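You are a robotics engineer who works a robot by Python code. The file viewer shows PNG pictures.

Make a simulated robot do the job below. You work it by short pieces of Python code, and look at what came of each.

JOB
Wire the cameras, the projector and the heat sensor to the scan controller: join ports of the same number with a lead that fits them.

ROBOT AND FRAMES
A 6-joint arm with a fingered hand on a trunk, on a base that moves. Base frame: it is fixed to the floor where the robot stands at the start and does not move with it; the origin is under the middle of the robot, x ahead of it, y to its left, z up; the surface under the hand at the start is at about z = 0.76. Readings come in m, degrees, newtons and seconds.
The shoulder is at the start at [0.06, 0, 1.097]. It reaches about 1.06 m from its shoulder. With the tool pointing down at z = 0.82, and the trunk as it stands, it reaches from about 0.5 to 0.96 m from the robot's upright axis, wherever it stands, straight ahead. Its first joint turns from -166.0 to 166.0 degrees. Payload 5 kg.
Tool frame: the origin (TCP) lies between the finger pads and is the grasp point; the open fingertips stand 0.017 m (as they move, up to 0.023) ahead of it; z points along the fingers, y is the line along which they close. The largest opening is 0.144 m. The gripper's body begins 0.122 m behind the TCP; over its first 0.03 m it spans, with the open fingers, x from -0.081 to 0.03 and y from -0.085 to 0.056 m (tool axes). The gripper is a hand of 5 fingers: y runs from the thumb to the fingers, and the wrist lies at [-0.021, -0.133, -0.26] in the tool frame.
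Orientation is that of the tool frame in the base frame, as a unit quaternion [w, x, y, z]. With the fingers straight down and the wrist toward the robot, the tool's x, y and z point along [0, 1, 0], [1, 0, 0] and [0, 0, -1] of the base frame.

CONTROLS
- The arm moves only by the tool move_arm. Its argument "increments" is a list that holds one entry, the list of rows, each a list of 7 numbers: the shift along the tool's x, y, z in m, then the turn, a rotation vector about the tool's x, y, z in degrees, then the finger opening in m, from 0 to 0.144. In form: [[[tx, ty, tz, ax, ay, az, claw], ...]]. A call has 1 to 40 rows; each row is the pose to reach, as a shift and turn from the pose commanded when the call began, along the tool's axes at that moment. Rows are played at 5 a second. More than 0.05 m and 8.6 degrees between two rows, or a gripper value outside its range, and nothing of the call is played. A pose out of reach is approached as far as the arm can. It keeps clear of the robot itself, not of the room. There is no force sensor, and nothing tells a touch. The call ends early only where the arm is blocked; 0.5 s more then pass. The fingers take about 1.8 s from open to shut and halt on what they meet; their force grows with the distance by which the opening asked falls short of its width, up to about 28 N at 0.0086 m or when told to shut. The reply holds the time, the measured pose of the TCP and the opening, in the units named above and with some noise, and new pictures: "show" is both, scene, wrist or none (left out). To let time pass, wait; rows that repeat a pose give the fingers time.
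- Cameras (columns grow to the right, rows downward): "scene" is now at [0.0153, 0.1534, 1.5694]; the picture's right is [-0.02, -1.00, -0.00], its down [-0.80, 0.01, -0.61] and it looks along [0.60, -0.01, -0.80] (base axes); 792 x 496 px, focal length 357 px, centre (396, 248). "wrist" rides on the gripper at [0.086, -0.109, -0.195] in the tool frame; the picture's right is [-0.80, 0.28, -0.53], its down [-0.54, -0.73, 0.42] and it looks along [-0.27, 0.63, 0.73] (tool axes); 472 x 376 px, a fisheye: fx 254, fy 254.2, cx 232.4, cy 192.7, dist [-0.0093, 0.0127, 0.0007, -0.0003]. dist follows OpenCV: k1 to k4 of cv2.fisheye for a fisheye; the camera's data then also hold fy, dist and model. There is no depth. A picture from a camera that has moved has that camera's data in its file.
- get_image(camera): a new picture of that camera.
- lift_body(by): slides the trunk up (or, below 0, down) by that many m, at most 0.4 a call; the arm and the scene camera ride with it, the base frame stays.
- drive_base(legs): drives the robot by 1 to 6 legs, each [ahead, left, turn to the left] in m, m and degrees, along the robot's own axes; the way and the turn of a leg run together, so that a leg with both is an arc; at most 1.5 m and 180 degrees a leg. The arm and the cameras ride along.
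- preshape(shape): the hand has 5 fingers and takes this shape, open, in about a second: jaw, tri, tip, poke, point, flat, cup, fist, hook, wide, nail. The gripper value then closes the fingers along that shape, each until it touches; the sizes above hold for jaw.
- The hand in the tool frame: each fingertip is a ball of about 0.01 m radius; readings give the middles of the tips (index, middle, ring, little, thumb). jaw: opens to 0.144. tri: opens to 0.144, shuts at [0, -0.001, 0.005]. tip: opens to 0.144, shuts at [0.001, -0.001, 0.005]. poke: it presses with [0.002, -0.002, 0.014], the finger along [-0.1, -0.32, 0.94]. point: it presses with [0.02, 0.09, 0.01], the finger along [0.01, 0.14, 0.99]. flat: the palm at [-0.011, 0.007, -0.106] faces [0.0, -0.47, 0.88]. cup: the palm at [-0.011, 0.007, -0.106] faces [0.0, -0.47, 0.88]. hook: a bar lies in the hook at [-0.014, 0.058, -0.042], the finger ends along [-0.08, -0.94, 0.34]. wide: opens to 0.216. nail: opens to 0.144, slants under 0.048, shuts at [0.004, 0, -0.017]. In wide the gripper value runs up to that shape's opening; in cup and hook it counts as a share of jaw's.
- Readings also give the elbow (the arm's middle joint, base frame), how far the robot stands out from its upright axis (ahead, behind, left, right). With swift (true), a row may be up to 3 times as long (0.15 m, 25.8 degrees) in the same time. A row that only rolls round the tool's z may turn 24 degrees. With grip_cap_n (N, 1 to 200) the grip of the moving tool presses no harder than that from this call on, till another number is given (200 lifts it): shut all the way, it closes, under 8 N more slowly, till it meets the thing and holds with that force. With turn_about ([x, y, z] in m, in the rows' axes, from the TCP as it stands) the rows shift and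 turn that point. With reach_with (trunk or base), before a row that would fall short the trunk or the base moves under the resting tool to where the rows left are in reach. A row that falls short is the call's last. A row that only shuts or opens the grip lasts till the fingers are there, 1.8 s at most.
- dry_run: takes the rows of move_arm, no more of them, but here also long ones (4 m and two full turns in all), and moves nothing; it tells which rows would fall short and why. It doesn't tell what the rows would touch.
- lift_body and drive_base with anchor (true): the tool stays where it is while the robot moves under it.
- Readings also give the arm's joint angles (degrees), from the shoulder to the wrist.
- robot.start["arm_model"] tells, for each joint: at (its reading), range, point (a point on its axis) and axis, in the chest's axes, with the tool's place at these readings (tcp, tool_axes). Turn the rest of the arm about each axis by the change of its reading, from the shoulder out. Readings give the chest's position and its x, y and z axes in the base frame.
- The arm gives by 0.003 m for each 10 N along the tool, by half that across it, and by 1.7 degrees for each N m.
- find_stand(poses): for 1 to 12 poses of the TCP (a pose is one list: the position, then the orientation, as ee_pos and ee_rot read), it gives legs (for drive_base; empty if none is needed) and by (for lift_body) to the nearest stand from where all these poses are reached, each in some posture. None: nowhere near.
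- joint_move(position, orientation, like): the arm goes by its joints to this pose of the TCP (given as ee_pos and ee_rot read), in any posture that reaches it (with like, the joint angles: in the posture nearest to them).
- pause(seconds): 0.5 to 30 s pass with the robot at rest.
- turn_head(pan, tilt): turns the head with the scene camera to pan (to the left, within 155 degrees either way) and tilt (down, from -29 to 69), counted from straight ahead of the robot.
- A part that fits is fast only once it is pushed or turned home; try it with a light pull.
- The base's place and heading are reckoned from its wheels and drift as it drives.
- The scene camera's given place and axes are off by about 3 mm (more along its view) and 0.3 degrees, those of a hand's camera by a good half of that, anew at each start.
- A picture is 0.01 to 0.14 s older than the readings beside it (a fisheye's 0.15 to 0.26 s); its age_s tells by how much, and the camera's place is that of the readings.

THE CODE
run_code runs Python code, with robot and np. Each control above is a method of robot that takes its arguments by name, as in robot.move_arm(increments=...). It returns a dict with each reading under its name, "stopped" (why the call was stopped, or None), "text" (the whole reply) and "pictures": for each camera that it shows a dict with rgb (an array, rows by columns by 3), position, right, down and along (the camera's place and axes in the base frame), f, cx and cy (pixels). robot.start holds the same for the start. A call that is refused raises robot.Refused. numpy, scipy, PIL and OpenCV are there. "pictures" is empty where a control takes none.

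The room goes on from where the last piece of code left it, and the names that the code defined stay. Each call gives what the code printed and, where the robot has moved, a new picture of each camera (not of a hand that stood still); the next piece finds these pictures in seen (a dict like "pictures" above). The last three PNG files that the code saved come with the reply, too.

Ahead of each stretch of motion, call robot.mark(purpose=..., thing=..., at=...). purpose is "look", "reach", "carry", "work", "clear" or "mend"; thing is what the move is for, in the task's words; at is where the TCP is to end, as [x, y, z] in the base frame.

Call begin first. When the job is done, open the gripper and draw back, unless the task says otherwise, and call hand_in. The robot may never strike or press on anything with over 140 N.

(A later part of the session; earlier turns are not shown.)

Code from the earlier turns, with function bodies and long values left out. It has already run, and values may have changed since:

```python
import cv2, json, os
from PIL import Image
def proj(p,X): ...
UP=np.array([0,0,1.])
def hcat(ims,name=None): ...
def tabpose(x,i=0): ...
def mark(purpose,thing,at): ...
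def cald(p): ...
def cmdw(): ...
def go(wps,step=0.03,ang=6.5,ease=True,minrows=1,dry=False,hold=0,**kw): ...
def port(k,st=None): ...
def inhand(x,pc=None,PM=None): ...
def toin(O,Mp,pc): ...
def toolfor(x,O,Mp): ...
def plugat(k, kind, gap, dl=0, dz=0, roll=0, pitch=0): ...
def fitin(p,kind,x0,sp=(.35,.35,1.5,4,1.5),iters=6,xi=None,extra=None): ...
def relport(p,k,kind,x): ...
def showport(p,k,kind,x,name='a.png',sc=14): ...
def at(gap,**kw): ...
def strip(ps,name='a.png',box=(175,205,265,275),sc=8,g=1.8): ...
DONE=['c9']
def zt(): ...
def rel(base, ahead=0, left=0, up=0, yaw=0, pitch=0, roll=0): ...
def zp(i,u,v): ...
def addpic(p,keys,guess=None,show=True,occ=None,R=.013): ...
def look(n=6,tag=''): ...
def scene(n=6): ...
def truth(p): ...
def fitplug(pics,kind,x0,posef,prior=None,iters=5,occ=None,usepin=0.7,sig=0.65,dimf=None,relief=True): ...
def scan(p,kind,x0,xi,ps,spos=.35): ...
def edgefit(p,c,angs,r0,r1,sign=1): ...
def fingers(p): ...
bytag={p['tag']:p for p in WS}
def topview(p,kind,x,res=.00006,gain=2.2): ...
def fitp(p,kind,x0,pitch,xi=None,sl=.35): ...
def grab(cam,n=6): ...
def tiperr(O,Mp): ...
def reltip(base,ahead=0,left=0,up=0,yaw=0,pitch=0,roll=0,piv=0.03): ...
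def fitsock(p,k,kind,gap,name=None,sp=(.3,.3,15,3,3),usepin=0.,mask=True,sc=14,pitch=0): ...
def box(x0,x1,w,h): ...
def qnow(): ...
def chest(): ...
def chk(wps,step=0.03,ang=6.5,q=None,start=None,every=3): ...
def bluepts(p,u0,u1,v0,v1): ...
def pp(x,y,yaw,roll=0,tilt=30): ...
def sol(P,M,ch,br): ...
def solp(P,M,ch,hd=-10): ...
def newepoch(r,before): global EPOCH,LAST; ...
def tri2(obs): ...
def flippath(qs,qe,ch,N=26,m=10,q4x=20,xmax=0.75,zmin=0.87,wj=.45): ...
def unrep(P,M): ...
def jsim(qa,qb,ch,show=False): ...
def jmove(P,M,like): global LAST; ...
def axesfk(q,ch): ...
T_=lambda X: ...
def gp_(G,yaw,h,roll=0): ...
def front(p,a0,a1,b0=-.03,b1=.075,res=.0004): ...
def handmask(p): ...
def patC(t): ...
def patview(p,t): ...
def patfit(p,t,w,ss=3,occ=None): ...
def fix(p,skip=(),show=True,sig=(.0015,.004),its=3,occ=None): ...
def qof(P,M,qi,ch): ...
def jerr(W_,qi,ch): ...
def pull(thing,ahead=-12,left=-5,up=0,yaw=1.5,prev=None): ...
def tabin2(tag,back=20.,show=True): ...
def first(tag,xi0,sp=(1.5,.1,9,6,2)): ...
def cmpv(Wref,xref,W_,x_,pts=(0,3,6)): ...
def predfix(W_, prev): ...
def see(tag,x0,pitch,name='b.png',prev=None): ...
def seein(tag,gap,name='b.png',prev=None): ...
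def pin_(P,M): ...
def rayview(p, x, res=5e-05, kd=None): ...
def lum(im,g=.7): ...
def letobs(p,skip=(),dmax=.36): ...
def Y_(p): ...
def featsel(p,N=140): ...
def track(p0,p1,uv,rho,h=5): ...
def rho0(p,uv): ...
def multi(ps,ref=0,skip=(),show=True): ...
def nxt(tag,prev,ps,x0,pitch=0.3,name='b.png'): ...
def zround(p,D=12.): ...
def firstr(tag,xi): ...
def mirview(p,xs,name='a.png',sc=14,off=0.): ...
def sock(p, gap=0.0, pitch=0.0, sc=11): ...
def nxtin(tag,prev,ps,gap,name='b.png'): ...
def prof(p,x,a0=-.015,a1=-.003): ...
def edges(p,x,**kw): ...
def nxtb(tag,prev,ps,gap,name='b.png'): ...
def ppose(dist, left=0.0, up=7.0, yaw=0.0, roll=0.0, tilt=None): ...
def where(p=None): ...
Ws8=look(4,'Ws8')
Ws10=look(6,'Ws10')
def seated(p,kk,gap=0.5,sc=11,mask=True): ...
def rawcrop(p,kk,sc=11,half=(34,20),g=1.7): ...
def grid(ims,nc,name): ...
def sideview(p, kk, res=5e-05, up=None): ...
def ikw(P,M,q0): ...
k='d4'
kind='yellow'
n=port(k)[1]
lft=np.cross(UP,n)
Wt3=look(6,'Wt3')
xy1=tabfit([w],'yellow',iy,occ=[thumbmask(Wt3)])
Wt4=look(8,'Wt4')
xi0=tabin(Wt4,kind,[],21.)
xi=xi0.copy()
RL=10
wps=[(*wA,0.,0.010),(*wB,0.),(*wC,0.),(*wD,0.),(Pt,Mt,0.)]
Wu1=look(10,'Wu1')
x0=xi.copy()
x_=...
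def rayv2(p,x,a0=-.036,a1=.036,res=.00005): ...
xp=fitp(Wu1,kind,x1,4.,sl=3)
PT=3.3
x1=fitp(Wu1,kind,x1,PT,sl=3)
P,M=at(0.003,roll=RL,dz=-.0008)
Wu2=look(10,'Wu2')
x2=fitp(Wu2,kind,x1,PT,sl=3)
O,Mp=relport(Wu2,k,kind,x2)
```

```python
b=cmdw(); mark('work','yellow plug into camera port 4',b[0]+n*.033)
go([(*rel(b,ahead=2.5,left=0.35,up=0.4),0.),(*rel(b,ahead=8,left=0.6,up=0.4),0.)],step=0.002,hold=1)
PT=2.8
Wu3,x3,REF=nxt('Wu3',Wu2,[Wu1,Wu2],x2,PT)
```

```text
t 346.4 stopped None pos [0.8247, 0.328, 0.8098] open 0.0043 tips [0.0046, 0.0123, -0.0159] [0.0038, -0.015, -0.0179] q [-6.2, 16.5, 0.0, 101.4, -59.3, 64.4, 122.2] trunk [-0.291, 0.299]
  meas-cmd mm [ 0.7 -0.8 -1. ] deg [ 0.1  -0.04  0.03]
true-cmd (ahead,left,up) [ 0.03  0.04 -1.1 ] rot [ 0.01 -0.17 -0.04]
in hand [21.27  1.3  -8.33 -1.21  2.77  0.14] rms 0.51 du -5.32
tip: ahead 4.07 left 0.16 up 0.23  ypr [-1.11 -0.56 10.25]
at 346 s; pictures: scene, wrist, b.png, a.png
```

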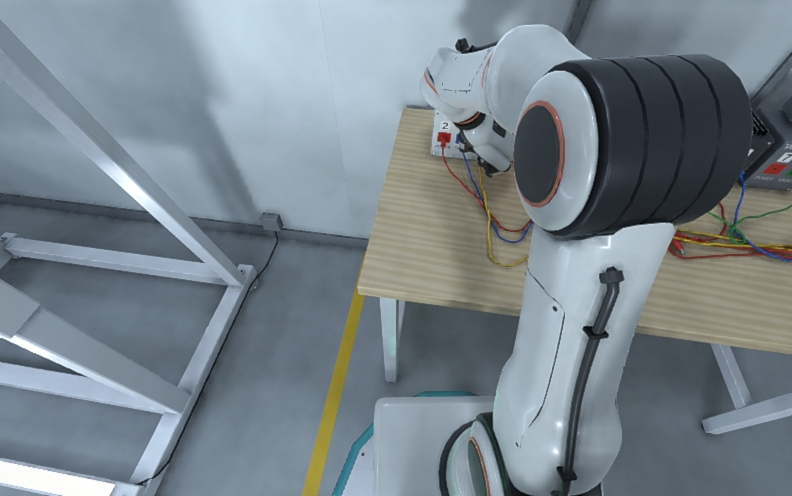

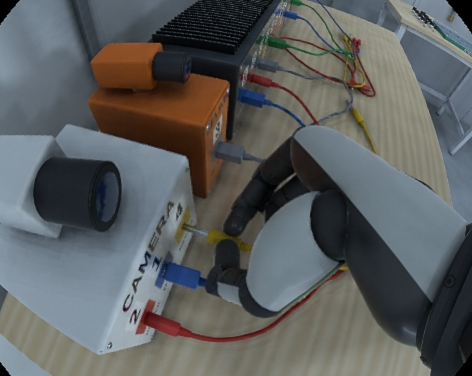

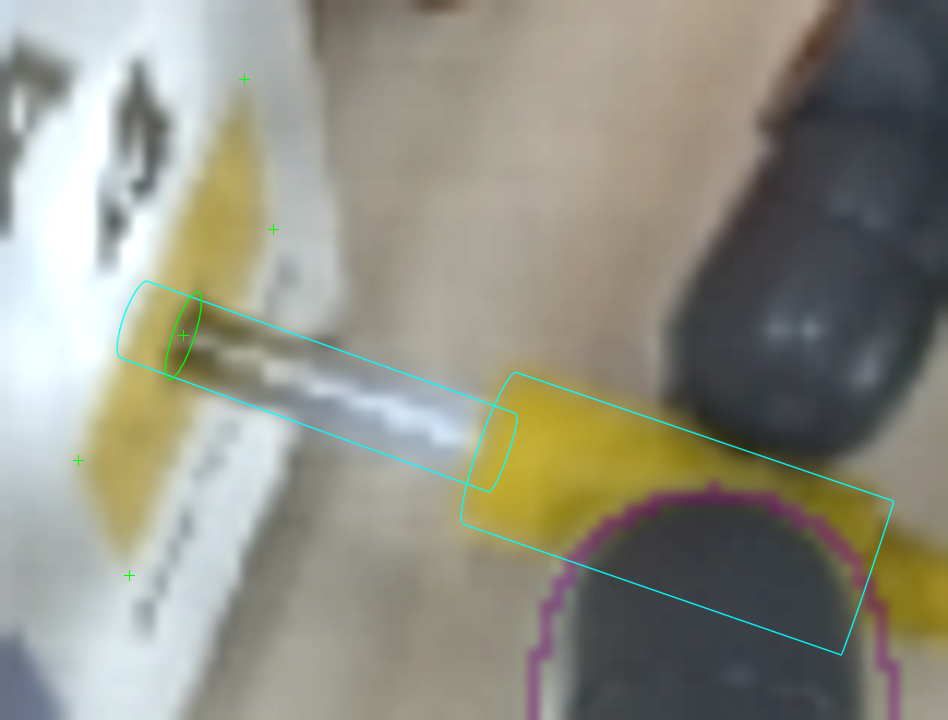

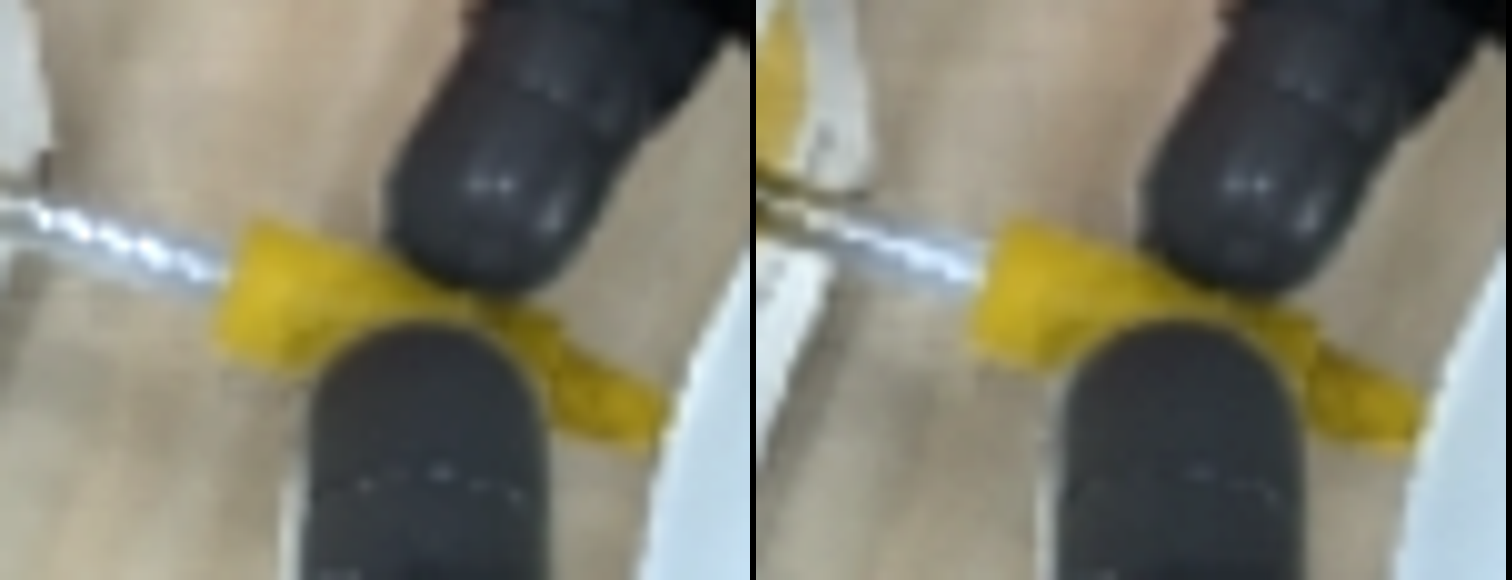

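```python
b=cmdw()
go([(*rel(b,ahead=5,left=-0.4,up=-0.5),0.),(*rel(b,ahead=19,left=-0.2,up=-0.6),0.)],step=0.004,hold=1,grip_cap_n=17)
def nxtb(tag,prev,ps,gap,name='b.png',box=(175,195,270,300)):
    W_=look(6,tag); W_['dp']=prev['dp']*.5; multi(ps+[W_],ref=len(ps)-1,skip=['P'+k],show=False); truth(W_); where(W_)
    x,im=sock(W_,gap); s=strip([prev,W_],None,box=box,sc=5); hcat([np.array(s),im],name); return W_,x
Wu4,s4=nxtb('Wu4',Wu3,[Wu1,Wu2,Wu3],8.)
```

```text
t 348.1 stopped None pos [0.8411, 0.3269, 0.8097] open 0.0038 tips [0.0046, 0.0123, -0.0159] [0.0031, -0.0141, -0.0176] q [-5.7, 19.1, 0.0, 97.9, -58.9, 65.1, 120.9] trunk [-0.291, 0.299]
  meas-cmd mm [-1.6  1.6 -0.5] deg [ 0.27 -0.07 -0.17]
true-cmd (ahead,left,up) [-3.21 -0.15 -0.42] rot [ 0.18 -0.02 -0.2 ]
pinch [-30.47  -1.99   8.76] ypr [ 0.41 -3.22 10.37]
socket: gap,left,up,ypr [11.44  0.   -0.01 -0.56  0.   -0.03] | in hand [ 19.5   0.7  -9.1  -0.4   3.3 -10.4] du -3.8
at 348 s; pictures: scene, wrist, b.png
```

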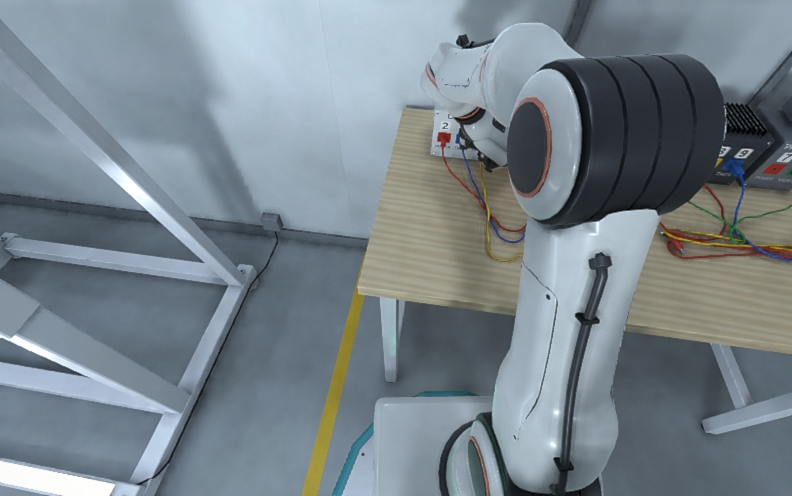

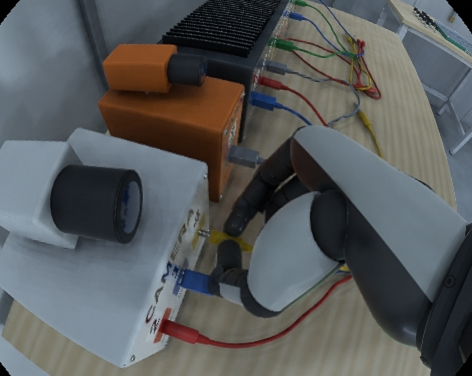

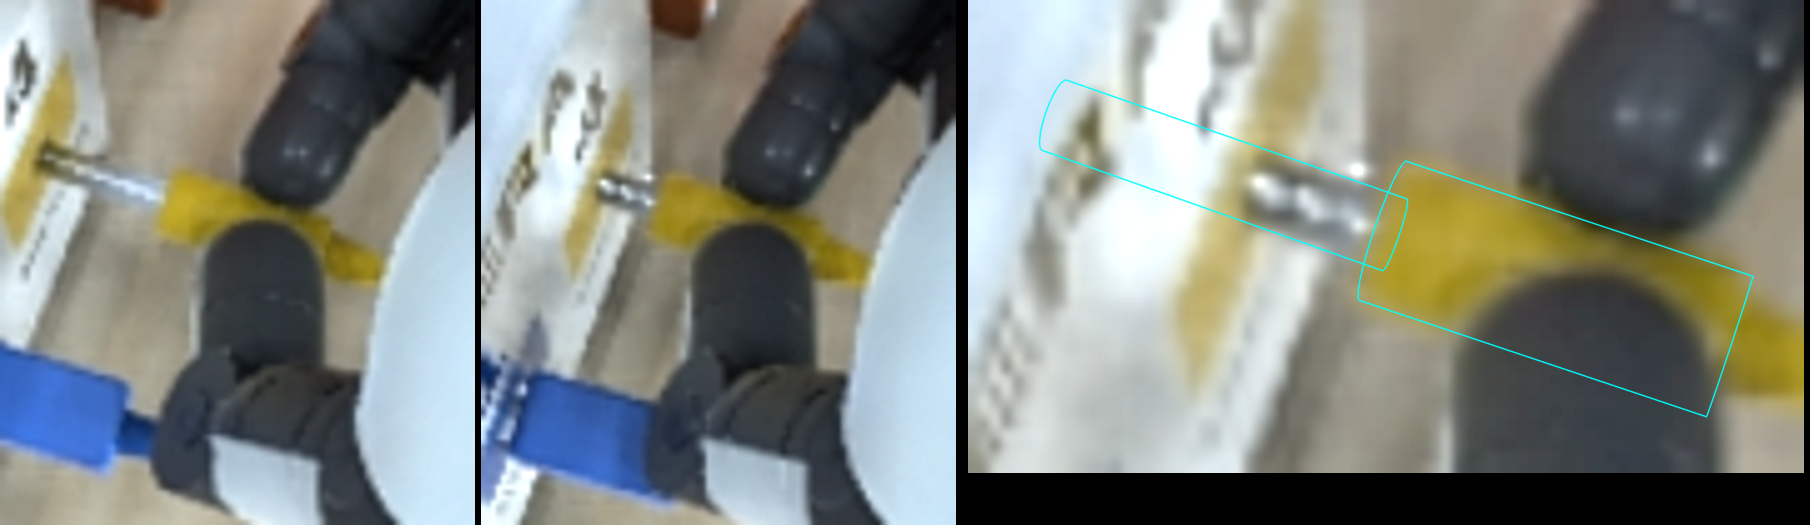

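```python
b=cmdw()
go([(*rel(b,ahead=15,left=0.8,up=-0.4,yaw=-.5),0.)],step=0.004,hold=1,grip_cap_n=20)
Wu5,s5=nxtb('Wu5',Wu4,[Wu1,Wu2,Wu4],0.)
```

```text
t 349.6 stopped None pos [0.8525, 0.3242, 0.8095] open 0.0044 tips [0.0048, 0.0123, -0.0151] [0.0013, -0.0139, -0.0183] q [-5.4, 21.2, 0.0, 95.0, -58.7, 66.0, 119.8] trunk [-0.291, 0.299]
  meas-cmd mm [-5.1  0.7 -0.3] deg [ 0.17  0.1  -0.16]
true-cmd (ahead,left,up) [-5.27 -0.66 -0.54] rot [ 0.24  0.09 -0.03]
pinch [-17.53  -1.7    8.24] ypr [ 0.08 -3.33 10.43]
socket: gap,left,up,ypr [-0.61  0.11 -0.03 -0.27  0.   -0.01] | in hand [ 18.6   0.4  -8.5   0.3   3.3 -10.4] du -3.5
at 350 s; pictures: scene, wrist, b.png
```

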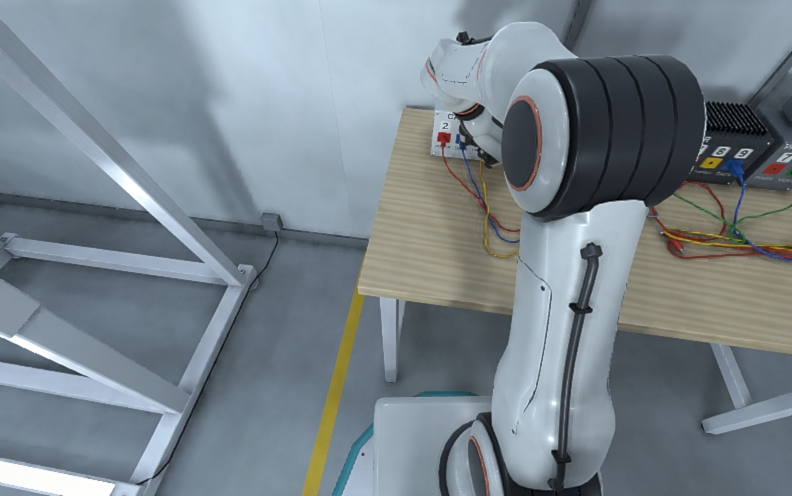

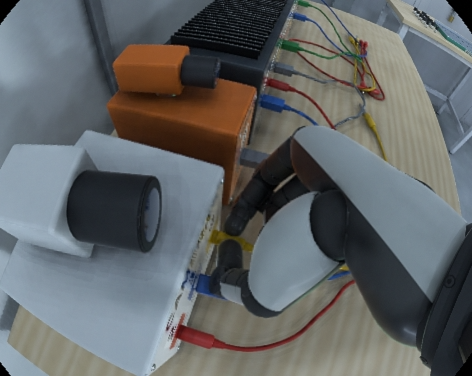

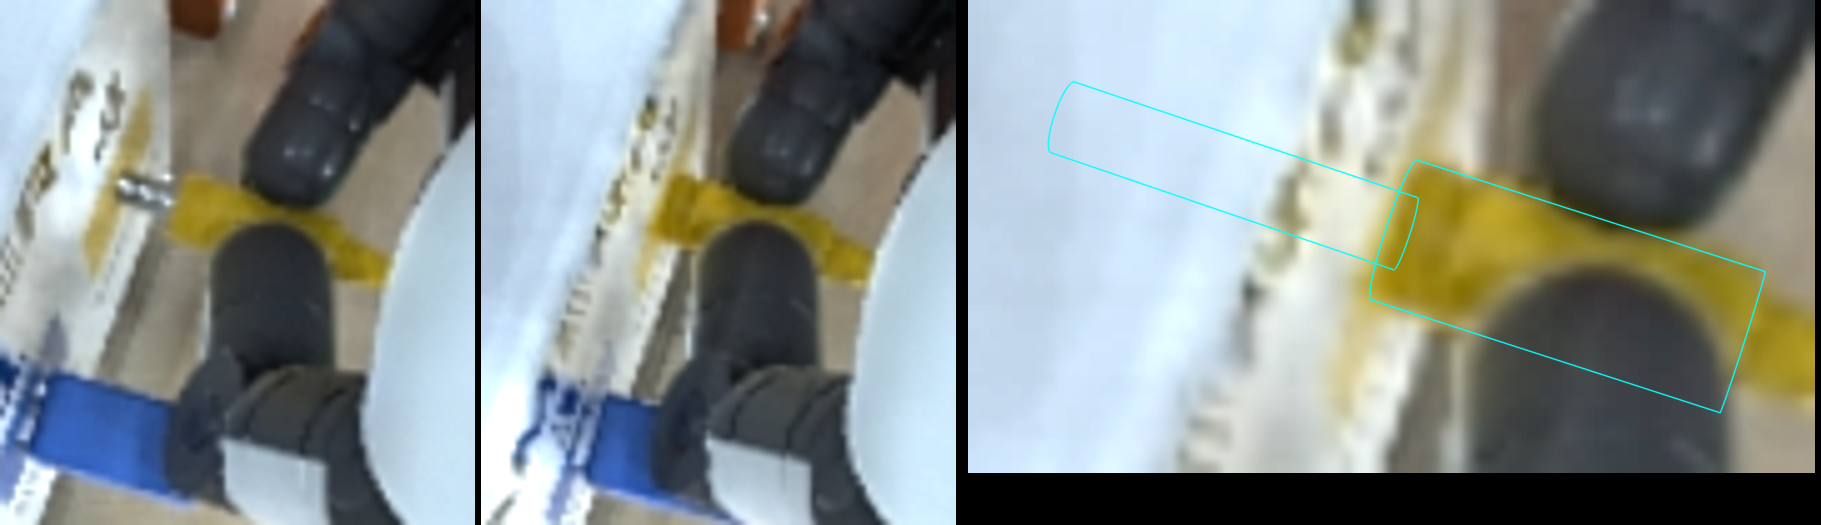

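```python
go([(*rel(cmdw(),ahead=2.2,left=0.3,yaw=-0.3),0.)],step=0.003,hold=1,grip_cap_n=20)
Wu6,s6=nxtb('Wu6',Wu5,[Wu1,Wu2,Wu5],0.,'a.png')
P,M=rel(cmdw(),ahead=-11,left=-1.2,up=0,yaw=0.8); mark('work','yellow plug in camera port 4',P)
go([(P,M,0.0)],step=0.006,grip_cap_n=3)
Wu7,s7=nxtb('Wu7',Wu6,[Wu1,Wu2,Wu6],0.,'b.png')
```

```text
t 350.1 stopped None pos [0.8536, 0.3241, 0.8095] open 0.0045 tips [0.0048, 0.0123, -0.0151] [0.0013, -0.0139, -0.0183] q [-5.4, 21.6, 0.0, 94.4, -58.6, 66.6, 119.7] trunk [-0.291, 0.299]
  meas-cmd mm [-6.3  0.7 -0.3] deg [ 0.28  0.13 -0.3 ]
true-cmd (ahead,left,up) [-6.37 -0.91 -0.87] rot [ 0.27  0.26 -0.14]
pinch [-16.44  -1.65   7.91] ypr [-0.32 -3.5  10.46]
socket: gap,left,up,ypr [-0.69  0.04 -0.01 -0.46  0.   -0.01] | in hand [ 17.6   0.3  -8.1   0.5   3.5 -10.5] du -3.5
t 351.0 stopped None pos [0.8501, 0.3238, 0.8094] open 0.0045 tips [0.0048, 0.0117, -0.0164] [0.0051, -0.0153, -0.018] q [-5.3, 20.4, 0.0, 96.1, -58.6, 65.2, 119.7] trunk [-0.291, 0.299]
  meas-cmd mm [ 1.3 -0.3 -0.4] deg [0.11 0.07 0.04]
true-cmd (ahead,left,up) [ 2.43  0.06 -0.69] rot [ 0.23  0.04 -0.14]
pinch [-18.63  -1.88   8.09] ypr [ 0.47 -3.28 10.41]
socket: gap,left,up,ypr [-1.    0.1  -0.02 -1.29 -0.01 -0.05] | in hand [ 20.1   0.9  -8.4  -1.1   3.5 -10.4] du -6.9
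at 351 s; pictures: scene, wrist, a.png, b.png
```

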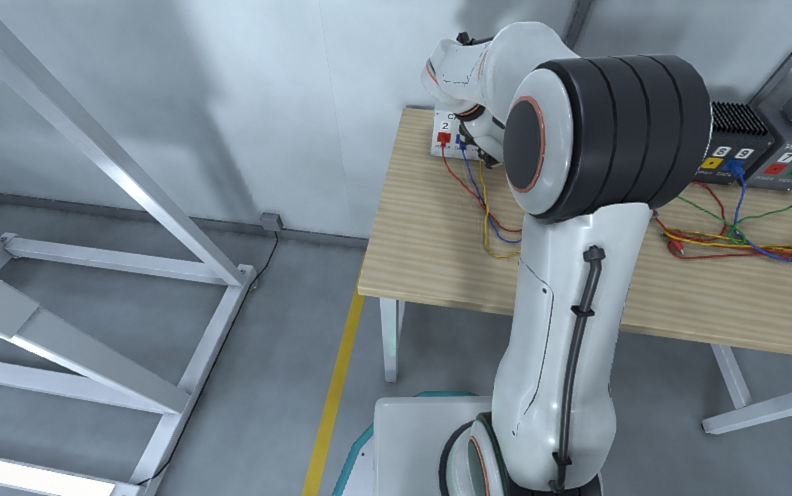

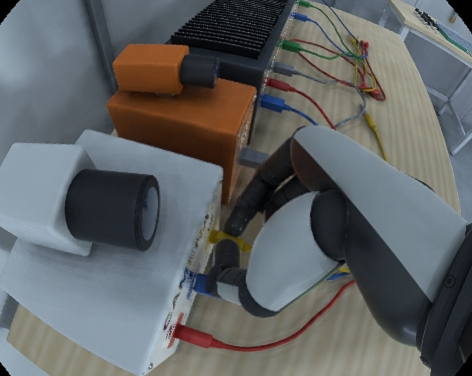

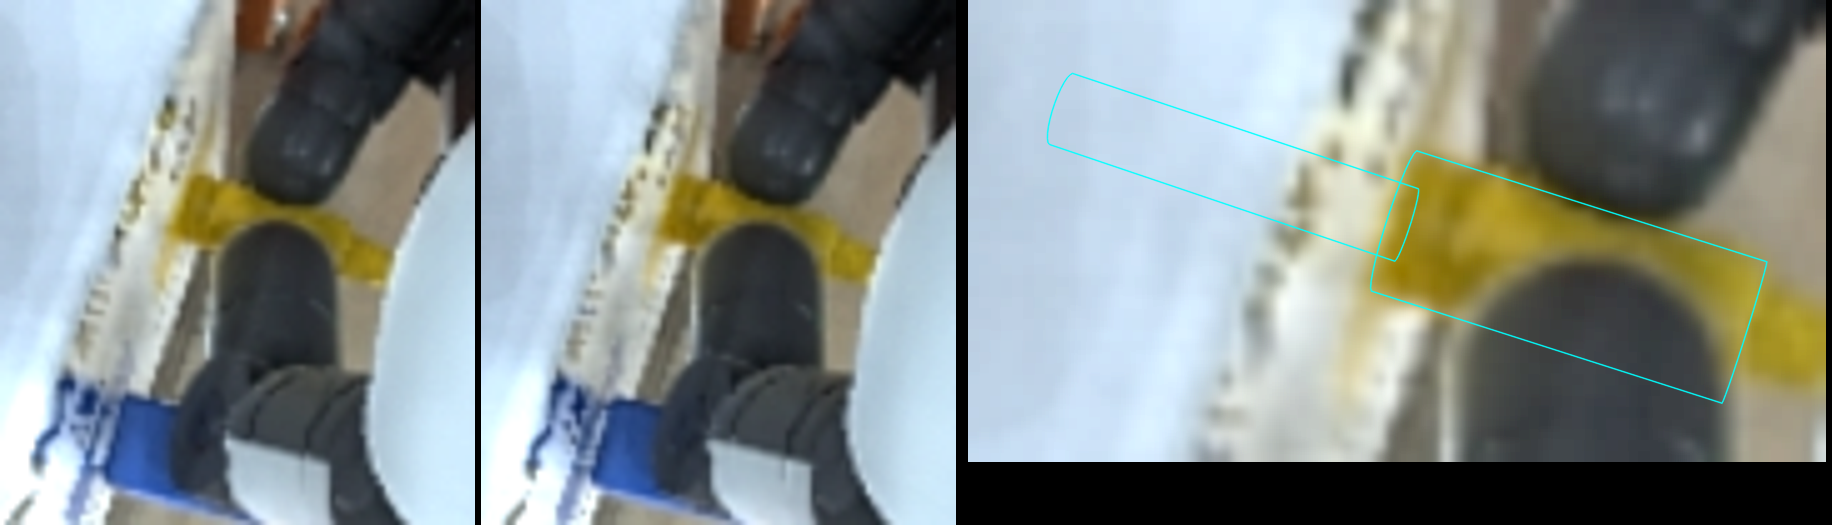

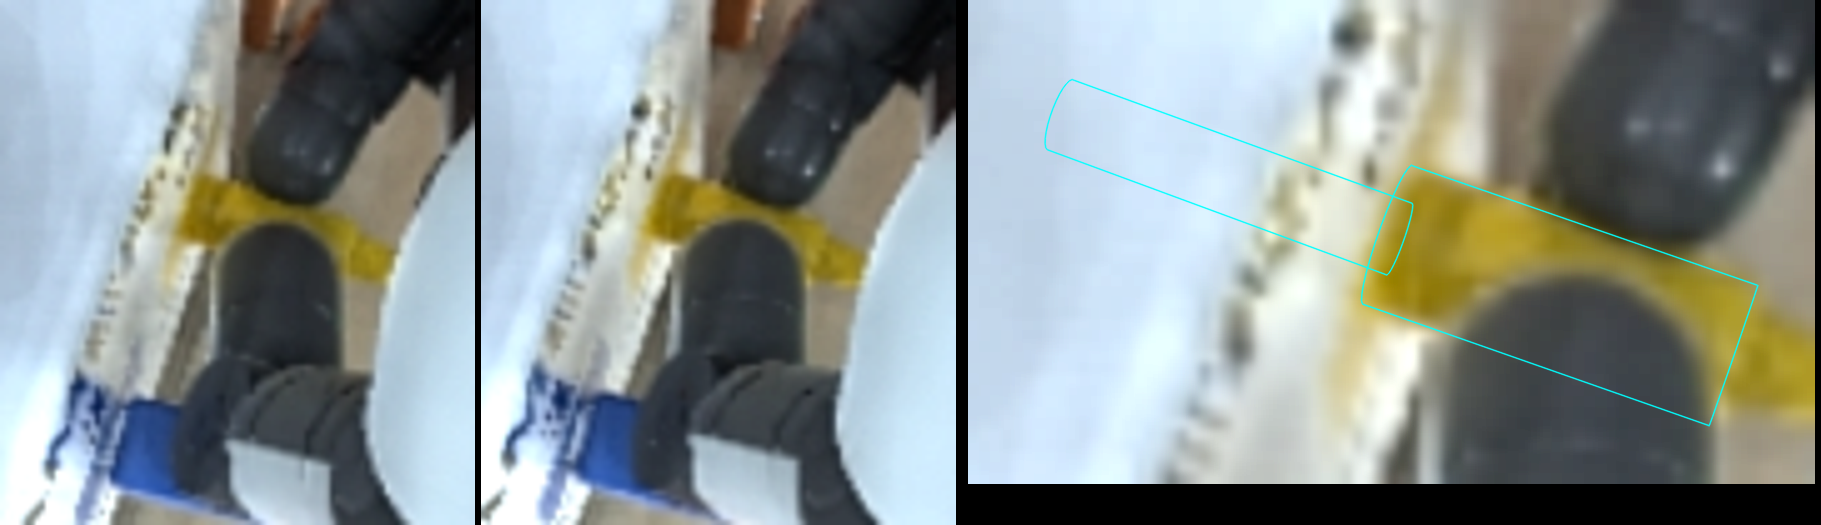

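```python
DONE.append('d4')
P,M=cmdw(); Q=P+(UP*.985-lft*.15)*.024-n*.010
mark('clear','yellow plug in camera port 4',Q); go([(P,M,0.016)],grip_cap_n=200)
k='d1'; kind='blue'; n=port(k)[1]; lft=np.cross(UP,n)
mark('mend','blue plug in camera port 1',ppose(38,-2,9,0,3)[0])
go([(Q,M,0.016,0.012),(*ppose(43,-8,31,0,4),0.016),(*ppose(45,-2,20,0,3),0.015),(*ppose(45,-2,9.5,0,3),0.014,0.005)],step=0.014,hold=1)
Wv1=look(6,'Wv1'); Wv1['dp']=np.zeros(6); fix(Wv1); truth(Wv1); where(Wv1)
x,im=sock(Wv1,2.); hcat([np.array(strip([Wv1],None,box=(160,180,275,310),sc=7)),im],'b.png')
```

```text
t 352.5 stopped None pos [0.8504, 0.3249, 0.8095] open 0.0157 tips [0.0041, 0.0188, -0.0152] [0.004, -0.0201, -0.0168] q [-5.4, 20.3, 0.0, 96.2, -58.6, 65.2, 119.8] trunk [-0.291, 0.299]
  meas-cmd mm [ 1.6  0.8 -0.3] deg [0.11 0.07 0.04]
t 355.4 stopped None pos [0.8335, 0.3704, 0.811] open 0.0149 tips [0.0041, 0.0175, -0.0156] [0.0032, -0.0179, -0.0171] q [-13.9, 20.2, 0.0, 99.3, -70.5, 72.4, 130.0] trunk [-0.291, 0.299]
  meas-cmd mm [-0.1  0.3  0.3] deg [ 0.05  0.12 -0.07]
fix Wv1 6 dp [ 0.92 -0.03  0.24] [ 0.05  0.21 -0.09] pinch sd [0.14 0.18 0.29] px rms 0.06 [('Ld2', [0.2, -0.8], np.float64(0.7))]
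true-cmd (ahead,left,up) [0.   0.21 1.61] rot [-0.05  0.25  0.02]
pinch [-45.    -1.79  11.11] ypr [ 0.02 -0.25  2.95]
socket: gap,left,up,ypr [ 2.03 -0.02 -0.04  2.42  0.01 -1.98] | in hand [ 43.1  -0.7 -11.1   2.4   0.1  -4.9] du -8.2
at 355 s; pictures: scene, wrist, b.png
```

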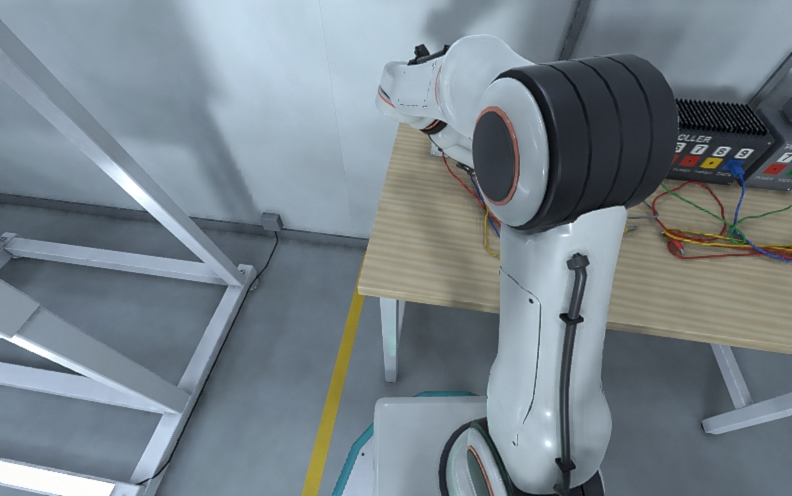

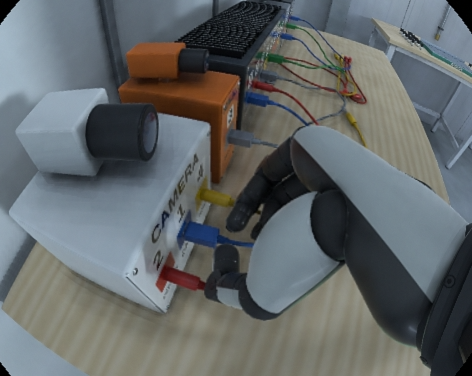

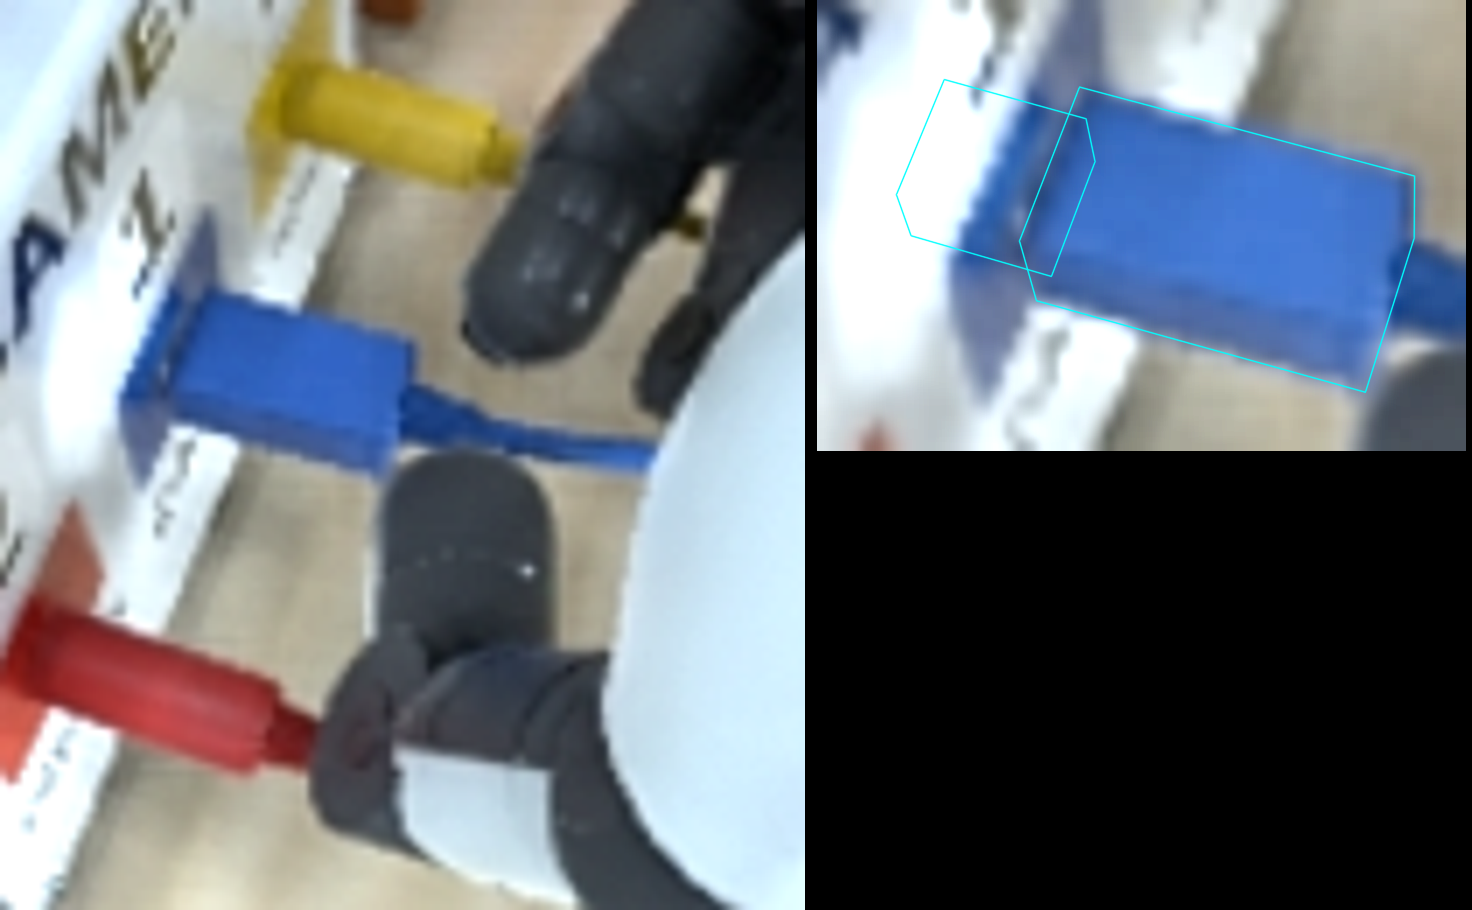

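```python
go([(*ppose(44.5,-2.3,7.3,0,3),0.012),(*ppose(44.5,-2.3,7.3,0,3),0.0)],step=0.005,grip_cap_n=12)
go([(*ppose(41,-2.2,7.3,0,3),0.),(*ppose(31.8,-0.2,7.3,-1.0,3),0.)],step=0.003,hold=1,grip_cap_n=15)
Wv2=look(6,'Wv2'); Wv2['dp']=np.zeros(6); multi([Wv1,Wv2],ref=0,skip=['P'+k],show=False); truth(Wv2); where(Wv2)
x,im=sock(Wv2,0.); hcat([np.array(strip([Wv2],None,box=(160,180,275,310),sc=7)),im],'b.png')
```

```text
t 356.1 stopped None pos [0.8343, 0.369, 0.81] open 0.0032 tips [0.0051, 0.0122, -0.014] [0.0029, -0.0131, -0.0169] q [-13.9, 20.4, 0.0, 99.3, -70.6, 72.3, 130.4] trunk [-0.291, 0.299]
  meas-cmd mm [ 0.3 -0.7  1.5] deg [-0.09  0.13  0.01]
t 358.0 stopped None pos [0.8386, 0.37, 0.8081] open 0.0001 tips [0.0054, 0.0104, -0.0148] [0.0024, -0.0111, -0.018] q [-14.0, 21.9, 0.0, 97.5, -70.4, 73.6, 130.5] trunk [-0.291, 0.299]
  meas-cmd mm [-8.3  0.5 -0.4] deg [ 0.08  0.1  -0.5 ]
true-cmd (ahead,left,up) [-9.67 -0.92  0.26] rot [ 0.13  0.2  -0.41]
pinch [-41.47  -1.12   7.56] ypr [-1.41 -0.2   3.12]
socket: gap,left,up,ypr [ 0.65  0.05 -0.09 -0.53  0.02 -3.  ] | in hand [40.8  1.1 -7.7  0.9  0.2 -6.1] du -1.2
at 358 s; pictures: scene, wrist, b.png
```

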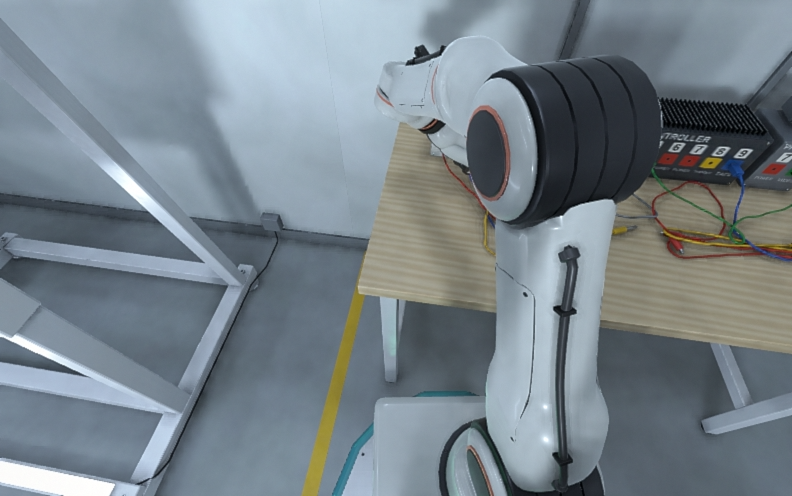

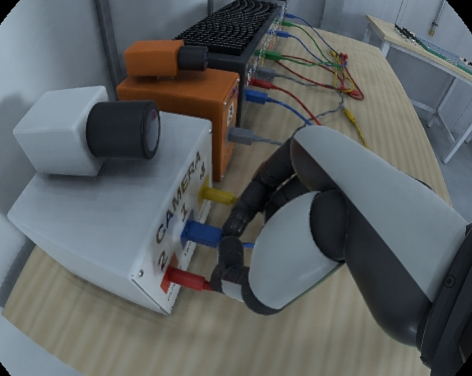

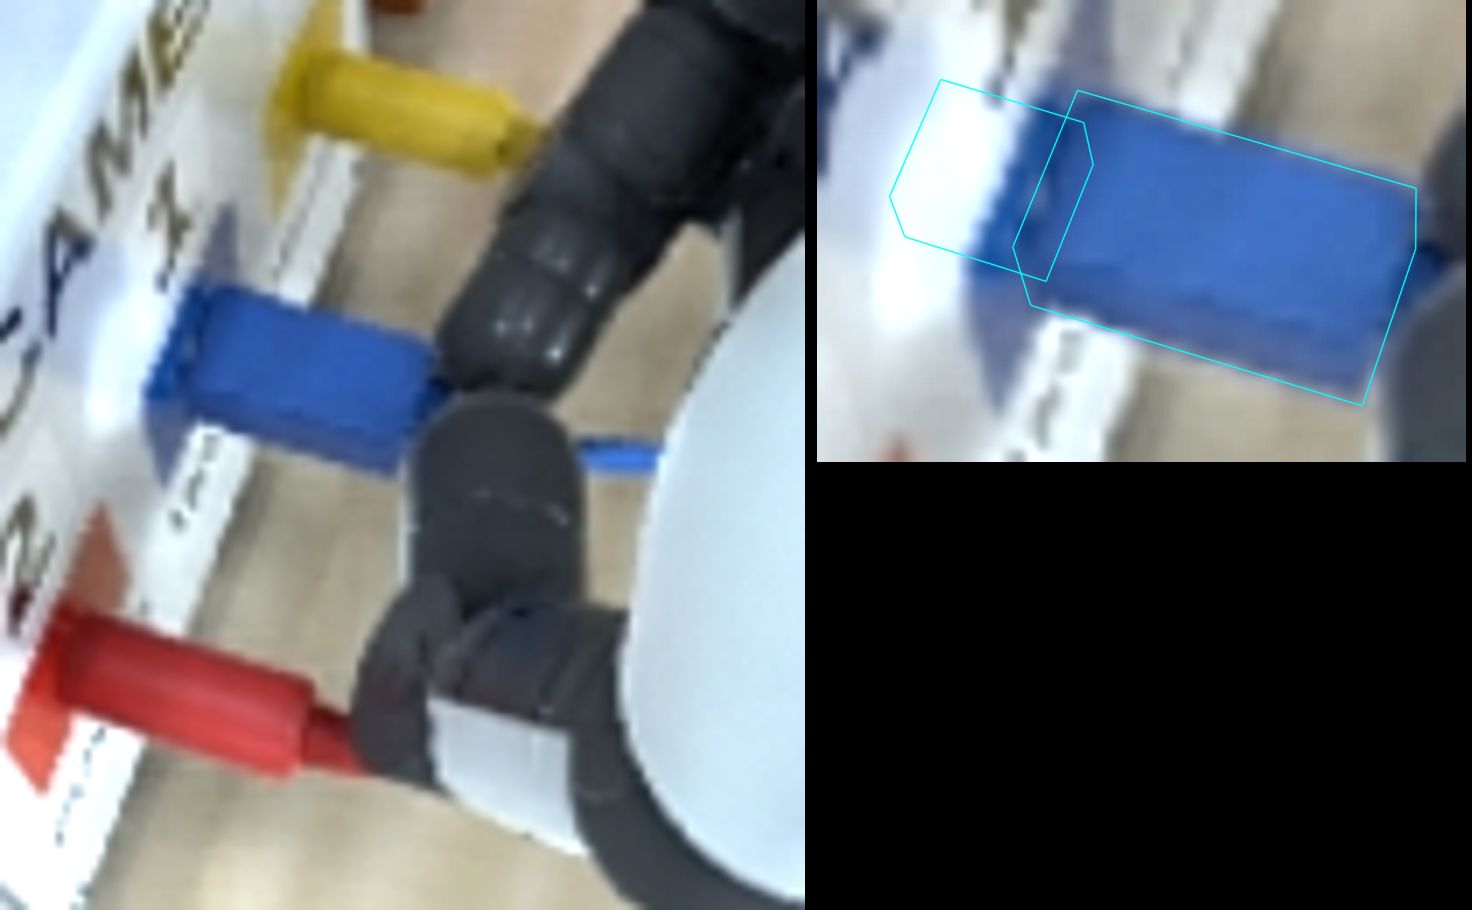

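```python
go([(*ppose(31.5,0.3,6.0,-1.0,3),0.),(*ppose(30.3,0.8,5.6,-1.2,3),0.)],step=0.002,hold=1,grip_cap_n=15)
Wv3=look(6,'Wv3'); Wv3['dp']=np.zeros(6); multi([Wv1,Wv2,Wv3],ref=1,skip=['P'+k],show=False); truth(Wv3); where(Wv3)
x,im=sock(Wv3,0.); grid([sideview(Wv1,'d1'),sideview(Wv2,'d1'),sideview(Wv3,'d1'),sideview(bytag['r1_pre'],'d1')],2,'b.png')
```

```text
t 358.8 stopped None pos [0.839, 0.3705, 0.8076] open 0.0001 tips [0.0054, 0.0104, -0.0148] [0.0024, -0.0111, -0.018] q [-14.1, 22.0, 0.0, 97.5, -70.5, 73.7, 130.7] trunk [-0.291, 0.299]
  meas-cmd mm [-9.5  0.3  0.8] deg [ 0.1  -0.01 -0.41]
true-cmd (ahead,left,up) [-10.82  -1.33   1.34] rot [ 0.11  0.12 -0.39]
pinch [-41.12  -0.53   6.94] ypr [-1.59 -0.12  3.11]
socket: gap,left,up,ypr [ 0.84 -0.   -0.05 -1.51  0.05 -3.55] | in hand [40.3  1.2 -7.1  0.1  0.2 -6.7] du -0.3
at 359 s; pictures: scene, wrist, b.png
```

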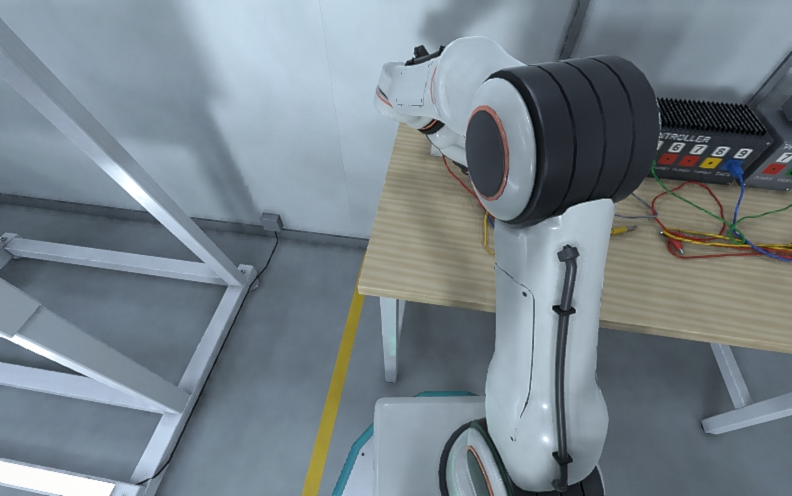

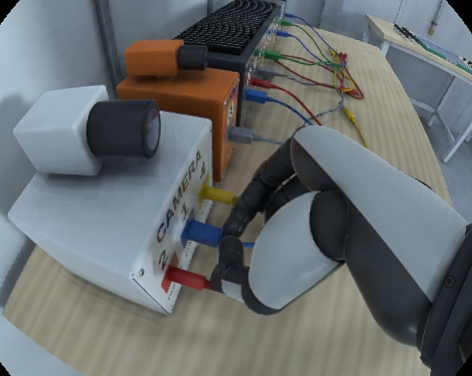

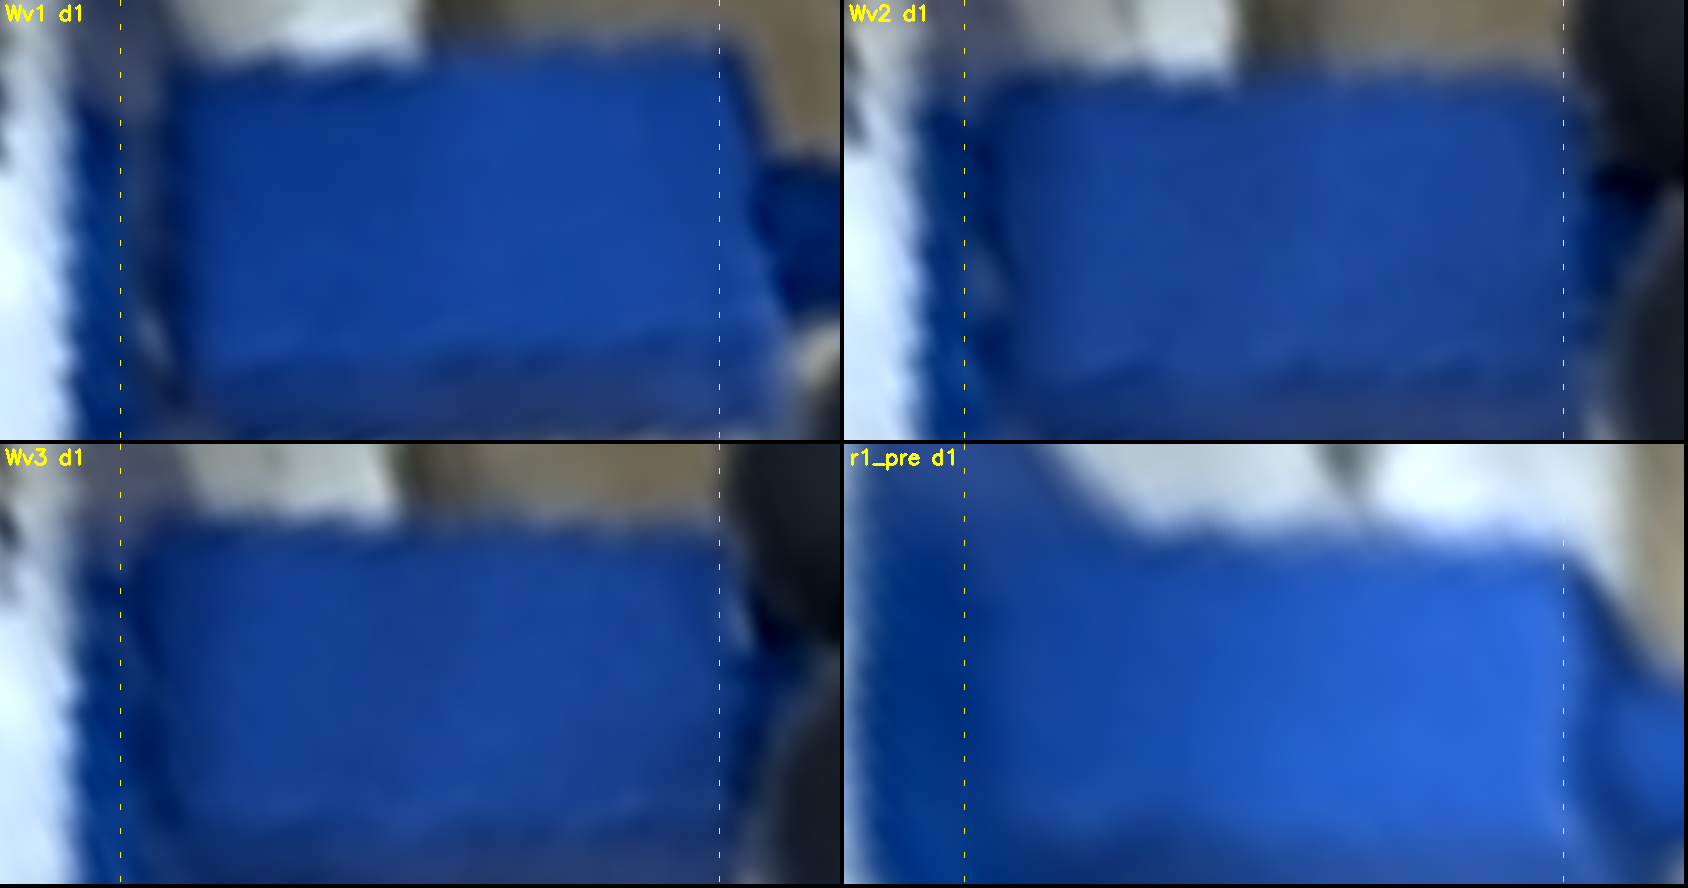

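```python
pa=[bytag[t] for t in ('d1_14','d1_3','d1_1','d1_in','d1_in2','d1_home','d1_pull')]
for p in pa[3:]: p['dp']=np.zeros(6)
multi(pa,ref=2,skip=['Pd1'],show=False)
for p in pa[4:]: truth(p); sock(p,0.)
sock(bytag['r1_pre'],0.)
print([np.round(fingers(p),1).tolist() for p in (Ws8,Ws10,Wv2,Wv3)])
for p in (Wv1,Wv3): seated(p,'d2'); seated(p,'d4')
grid([sideview(pa[5],'d1'),sideview(pa[6],'d1'),sideview(Wv3,'d1'),sideview(Ws10,'c1')],2,'b.png')
strip([Wv1,Wv2,Wv3],'a.png',box=(172,212,208,252),sc=16,g=2.2)
```

```text
true-cmd (ahead,left,up) [-4.71 -2.6   0.79] rot [ 0.16 -0.12 -0.17]
socket: gap,left,up,ypr [-0.45  0.09 -0.08 -1.55  0.02 -0.11] | in hand [16.5  1.2 -5.7  3.9  0.6 -0.5] du -2.5
true-cmd (ahead,left,up) [-7.51 -3.77  0.05] rot [ 0.27 -0.44 -0.52]
socket: gap,left,up,ypr [-0.78  0.46 -0.14  2.21  0.01 -0.04] | in hand [16.6  0.9 -4.7  8.   0.2 -0.6] du -0.7
true-cmd (ahead,left,up) [ 2.   -0.88 -0.23] rot [-0.22 -0.04 -0.02]
socket: gap,left,up,ypr [-0.34 -0.32  0.04 -2.67 -0.   -0.15] | in hand [18.7  1.5 -6.1  1.1  0.6 -0.1] du -8.1
socket: gap,left,up,ypr [ 0.52  0.05 -0.21 -2.55  0.24 -2.38] | in hand [119.9 -29.9 -26.4  -4.3   0.1  -2.4] du -9.5
[[[227.7, 251.5], [230.2, 230.3]], [[231.4, 251.0], [231.9, 228.6]], [[230.2, 249.1], [231.4, 228.1]], [[230.4, 249.0], [230.8, 229.8]]]
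Wv1 d2 gap,left,up,ypr [-0.44  0.2   0.27  0.07 -0.76 -0.15] sd gap 0.16
Wv1 d4 gap,left,up,ypr [ 2.58  0.12 -0.03 -0.73 -0.1   0.13] sd gap 4.17
Wv3 d2 gap,left,up,ypr [ 3.58  0.1   0.51 -0.38 -0.7  -0.22] sd gap 4.31
Wv3 d4 gap,left,up,ypr [ 2.82  0.06  0.    0.04 -0.12  0.11] sd gap 0.39
at 359 s; pictures: b.png, a.png
```

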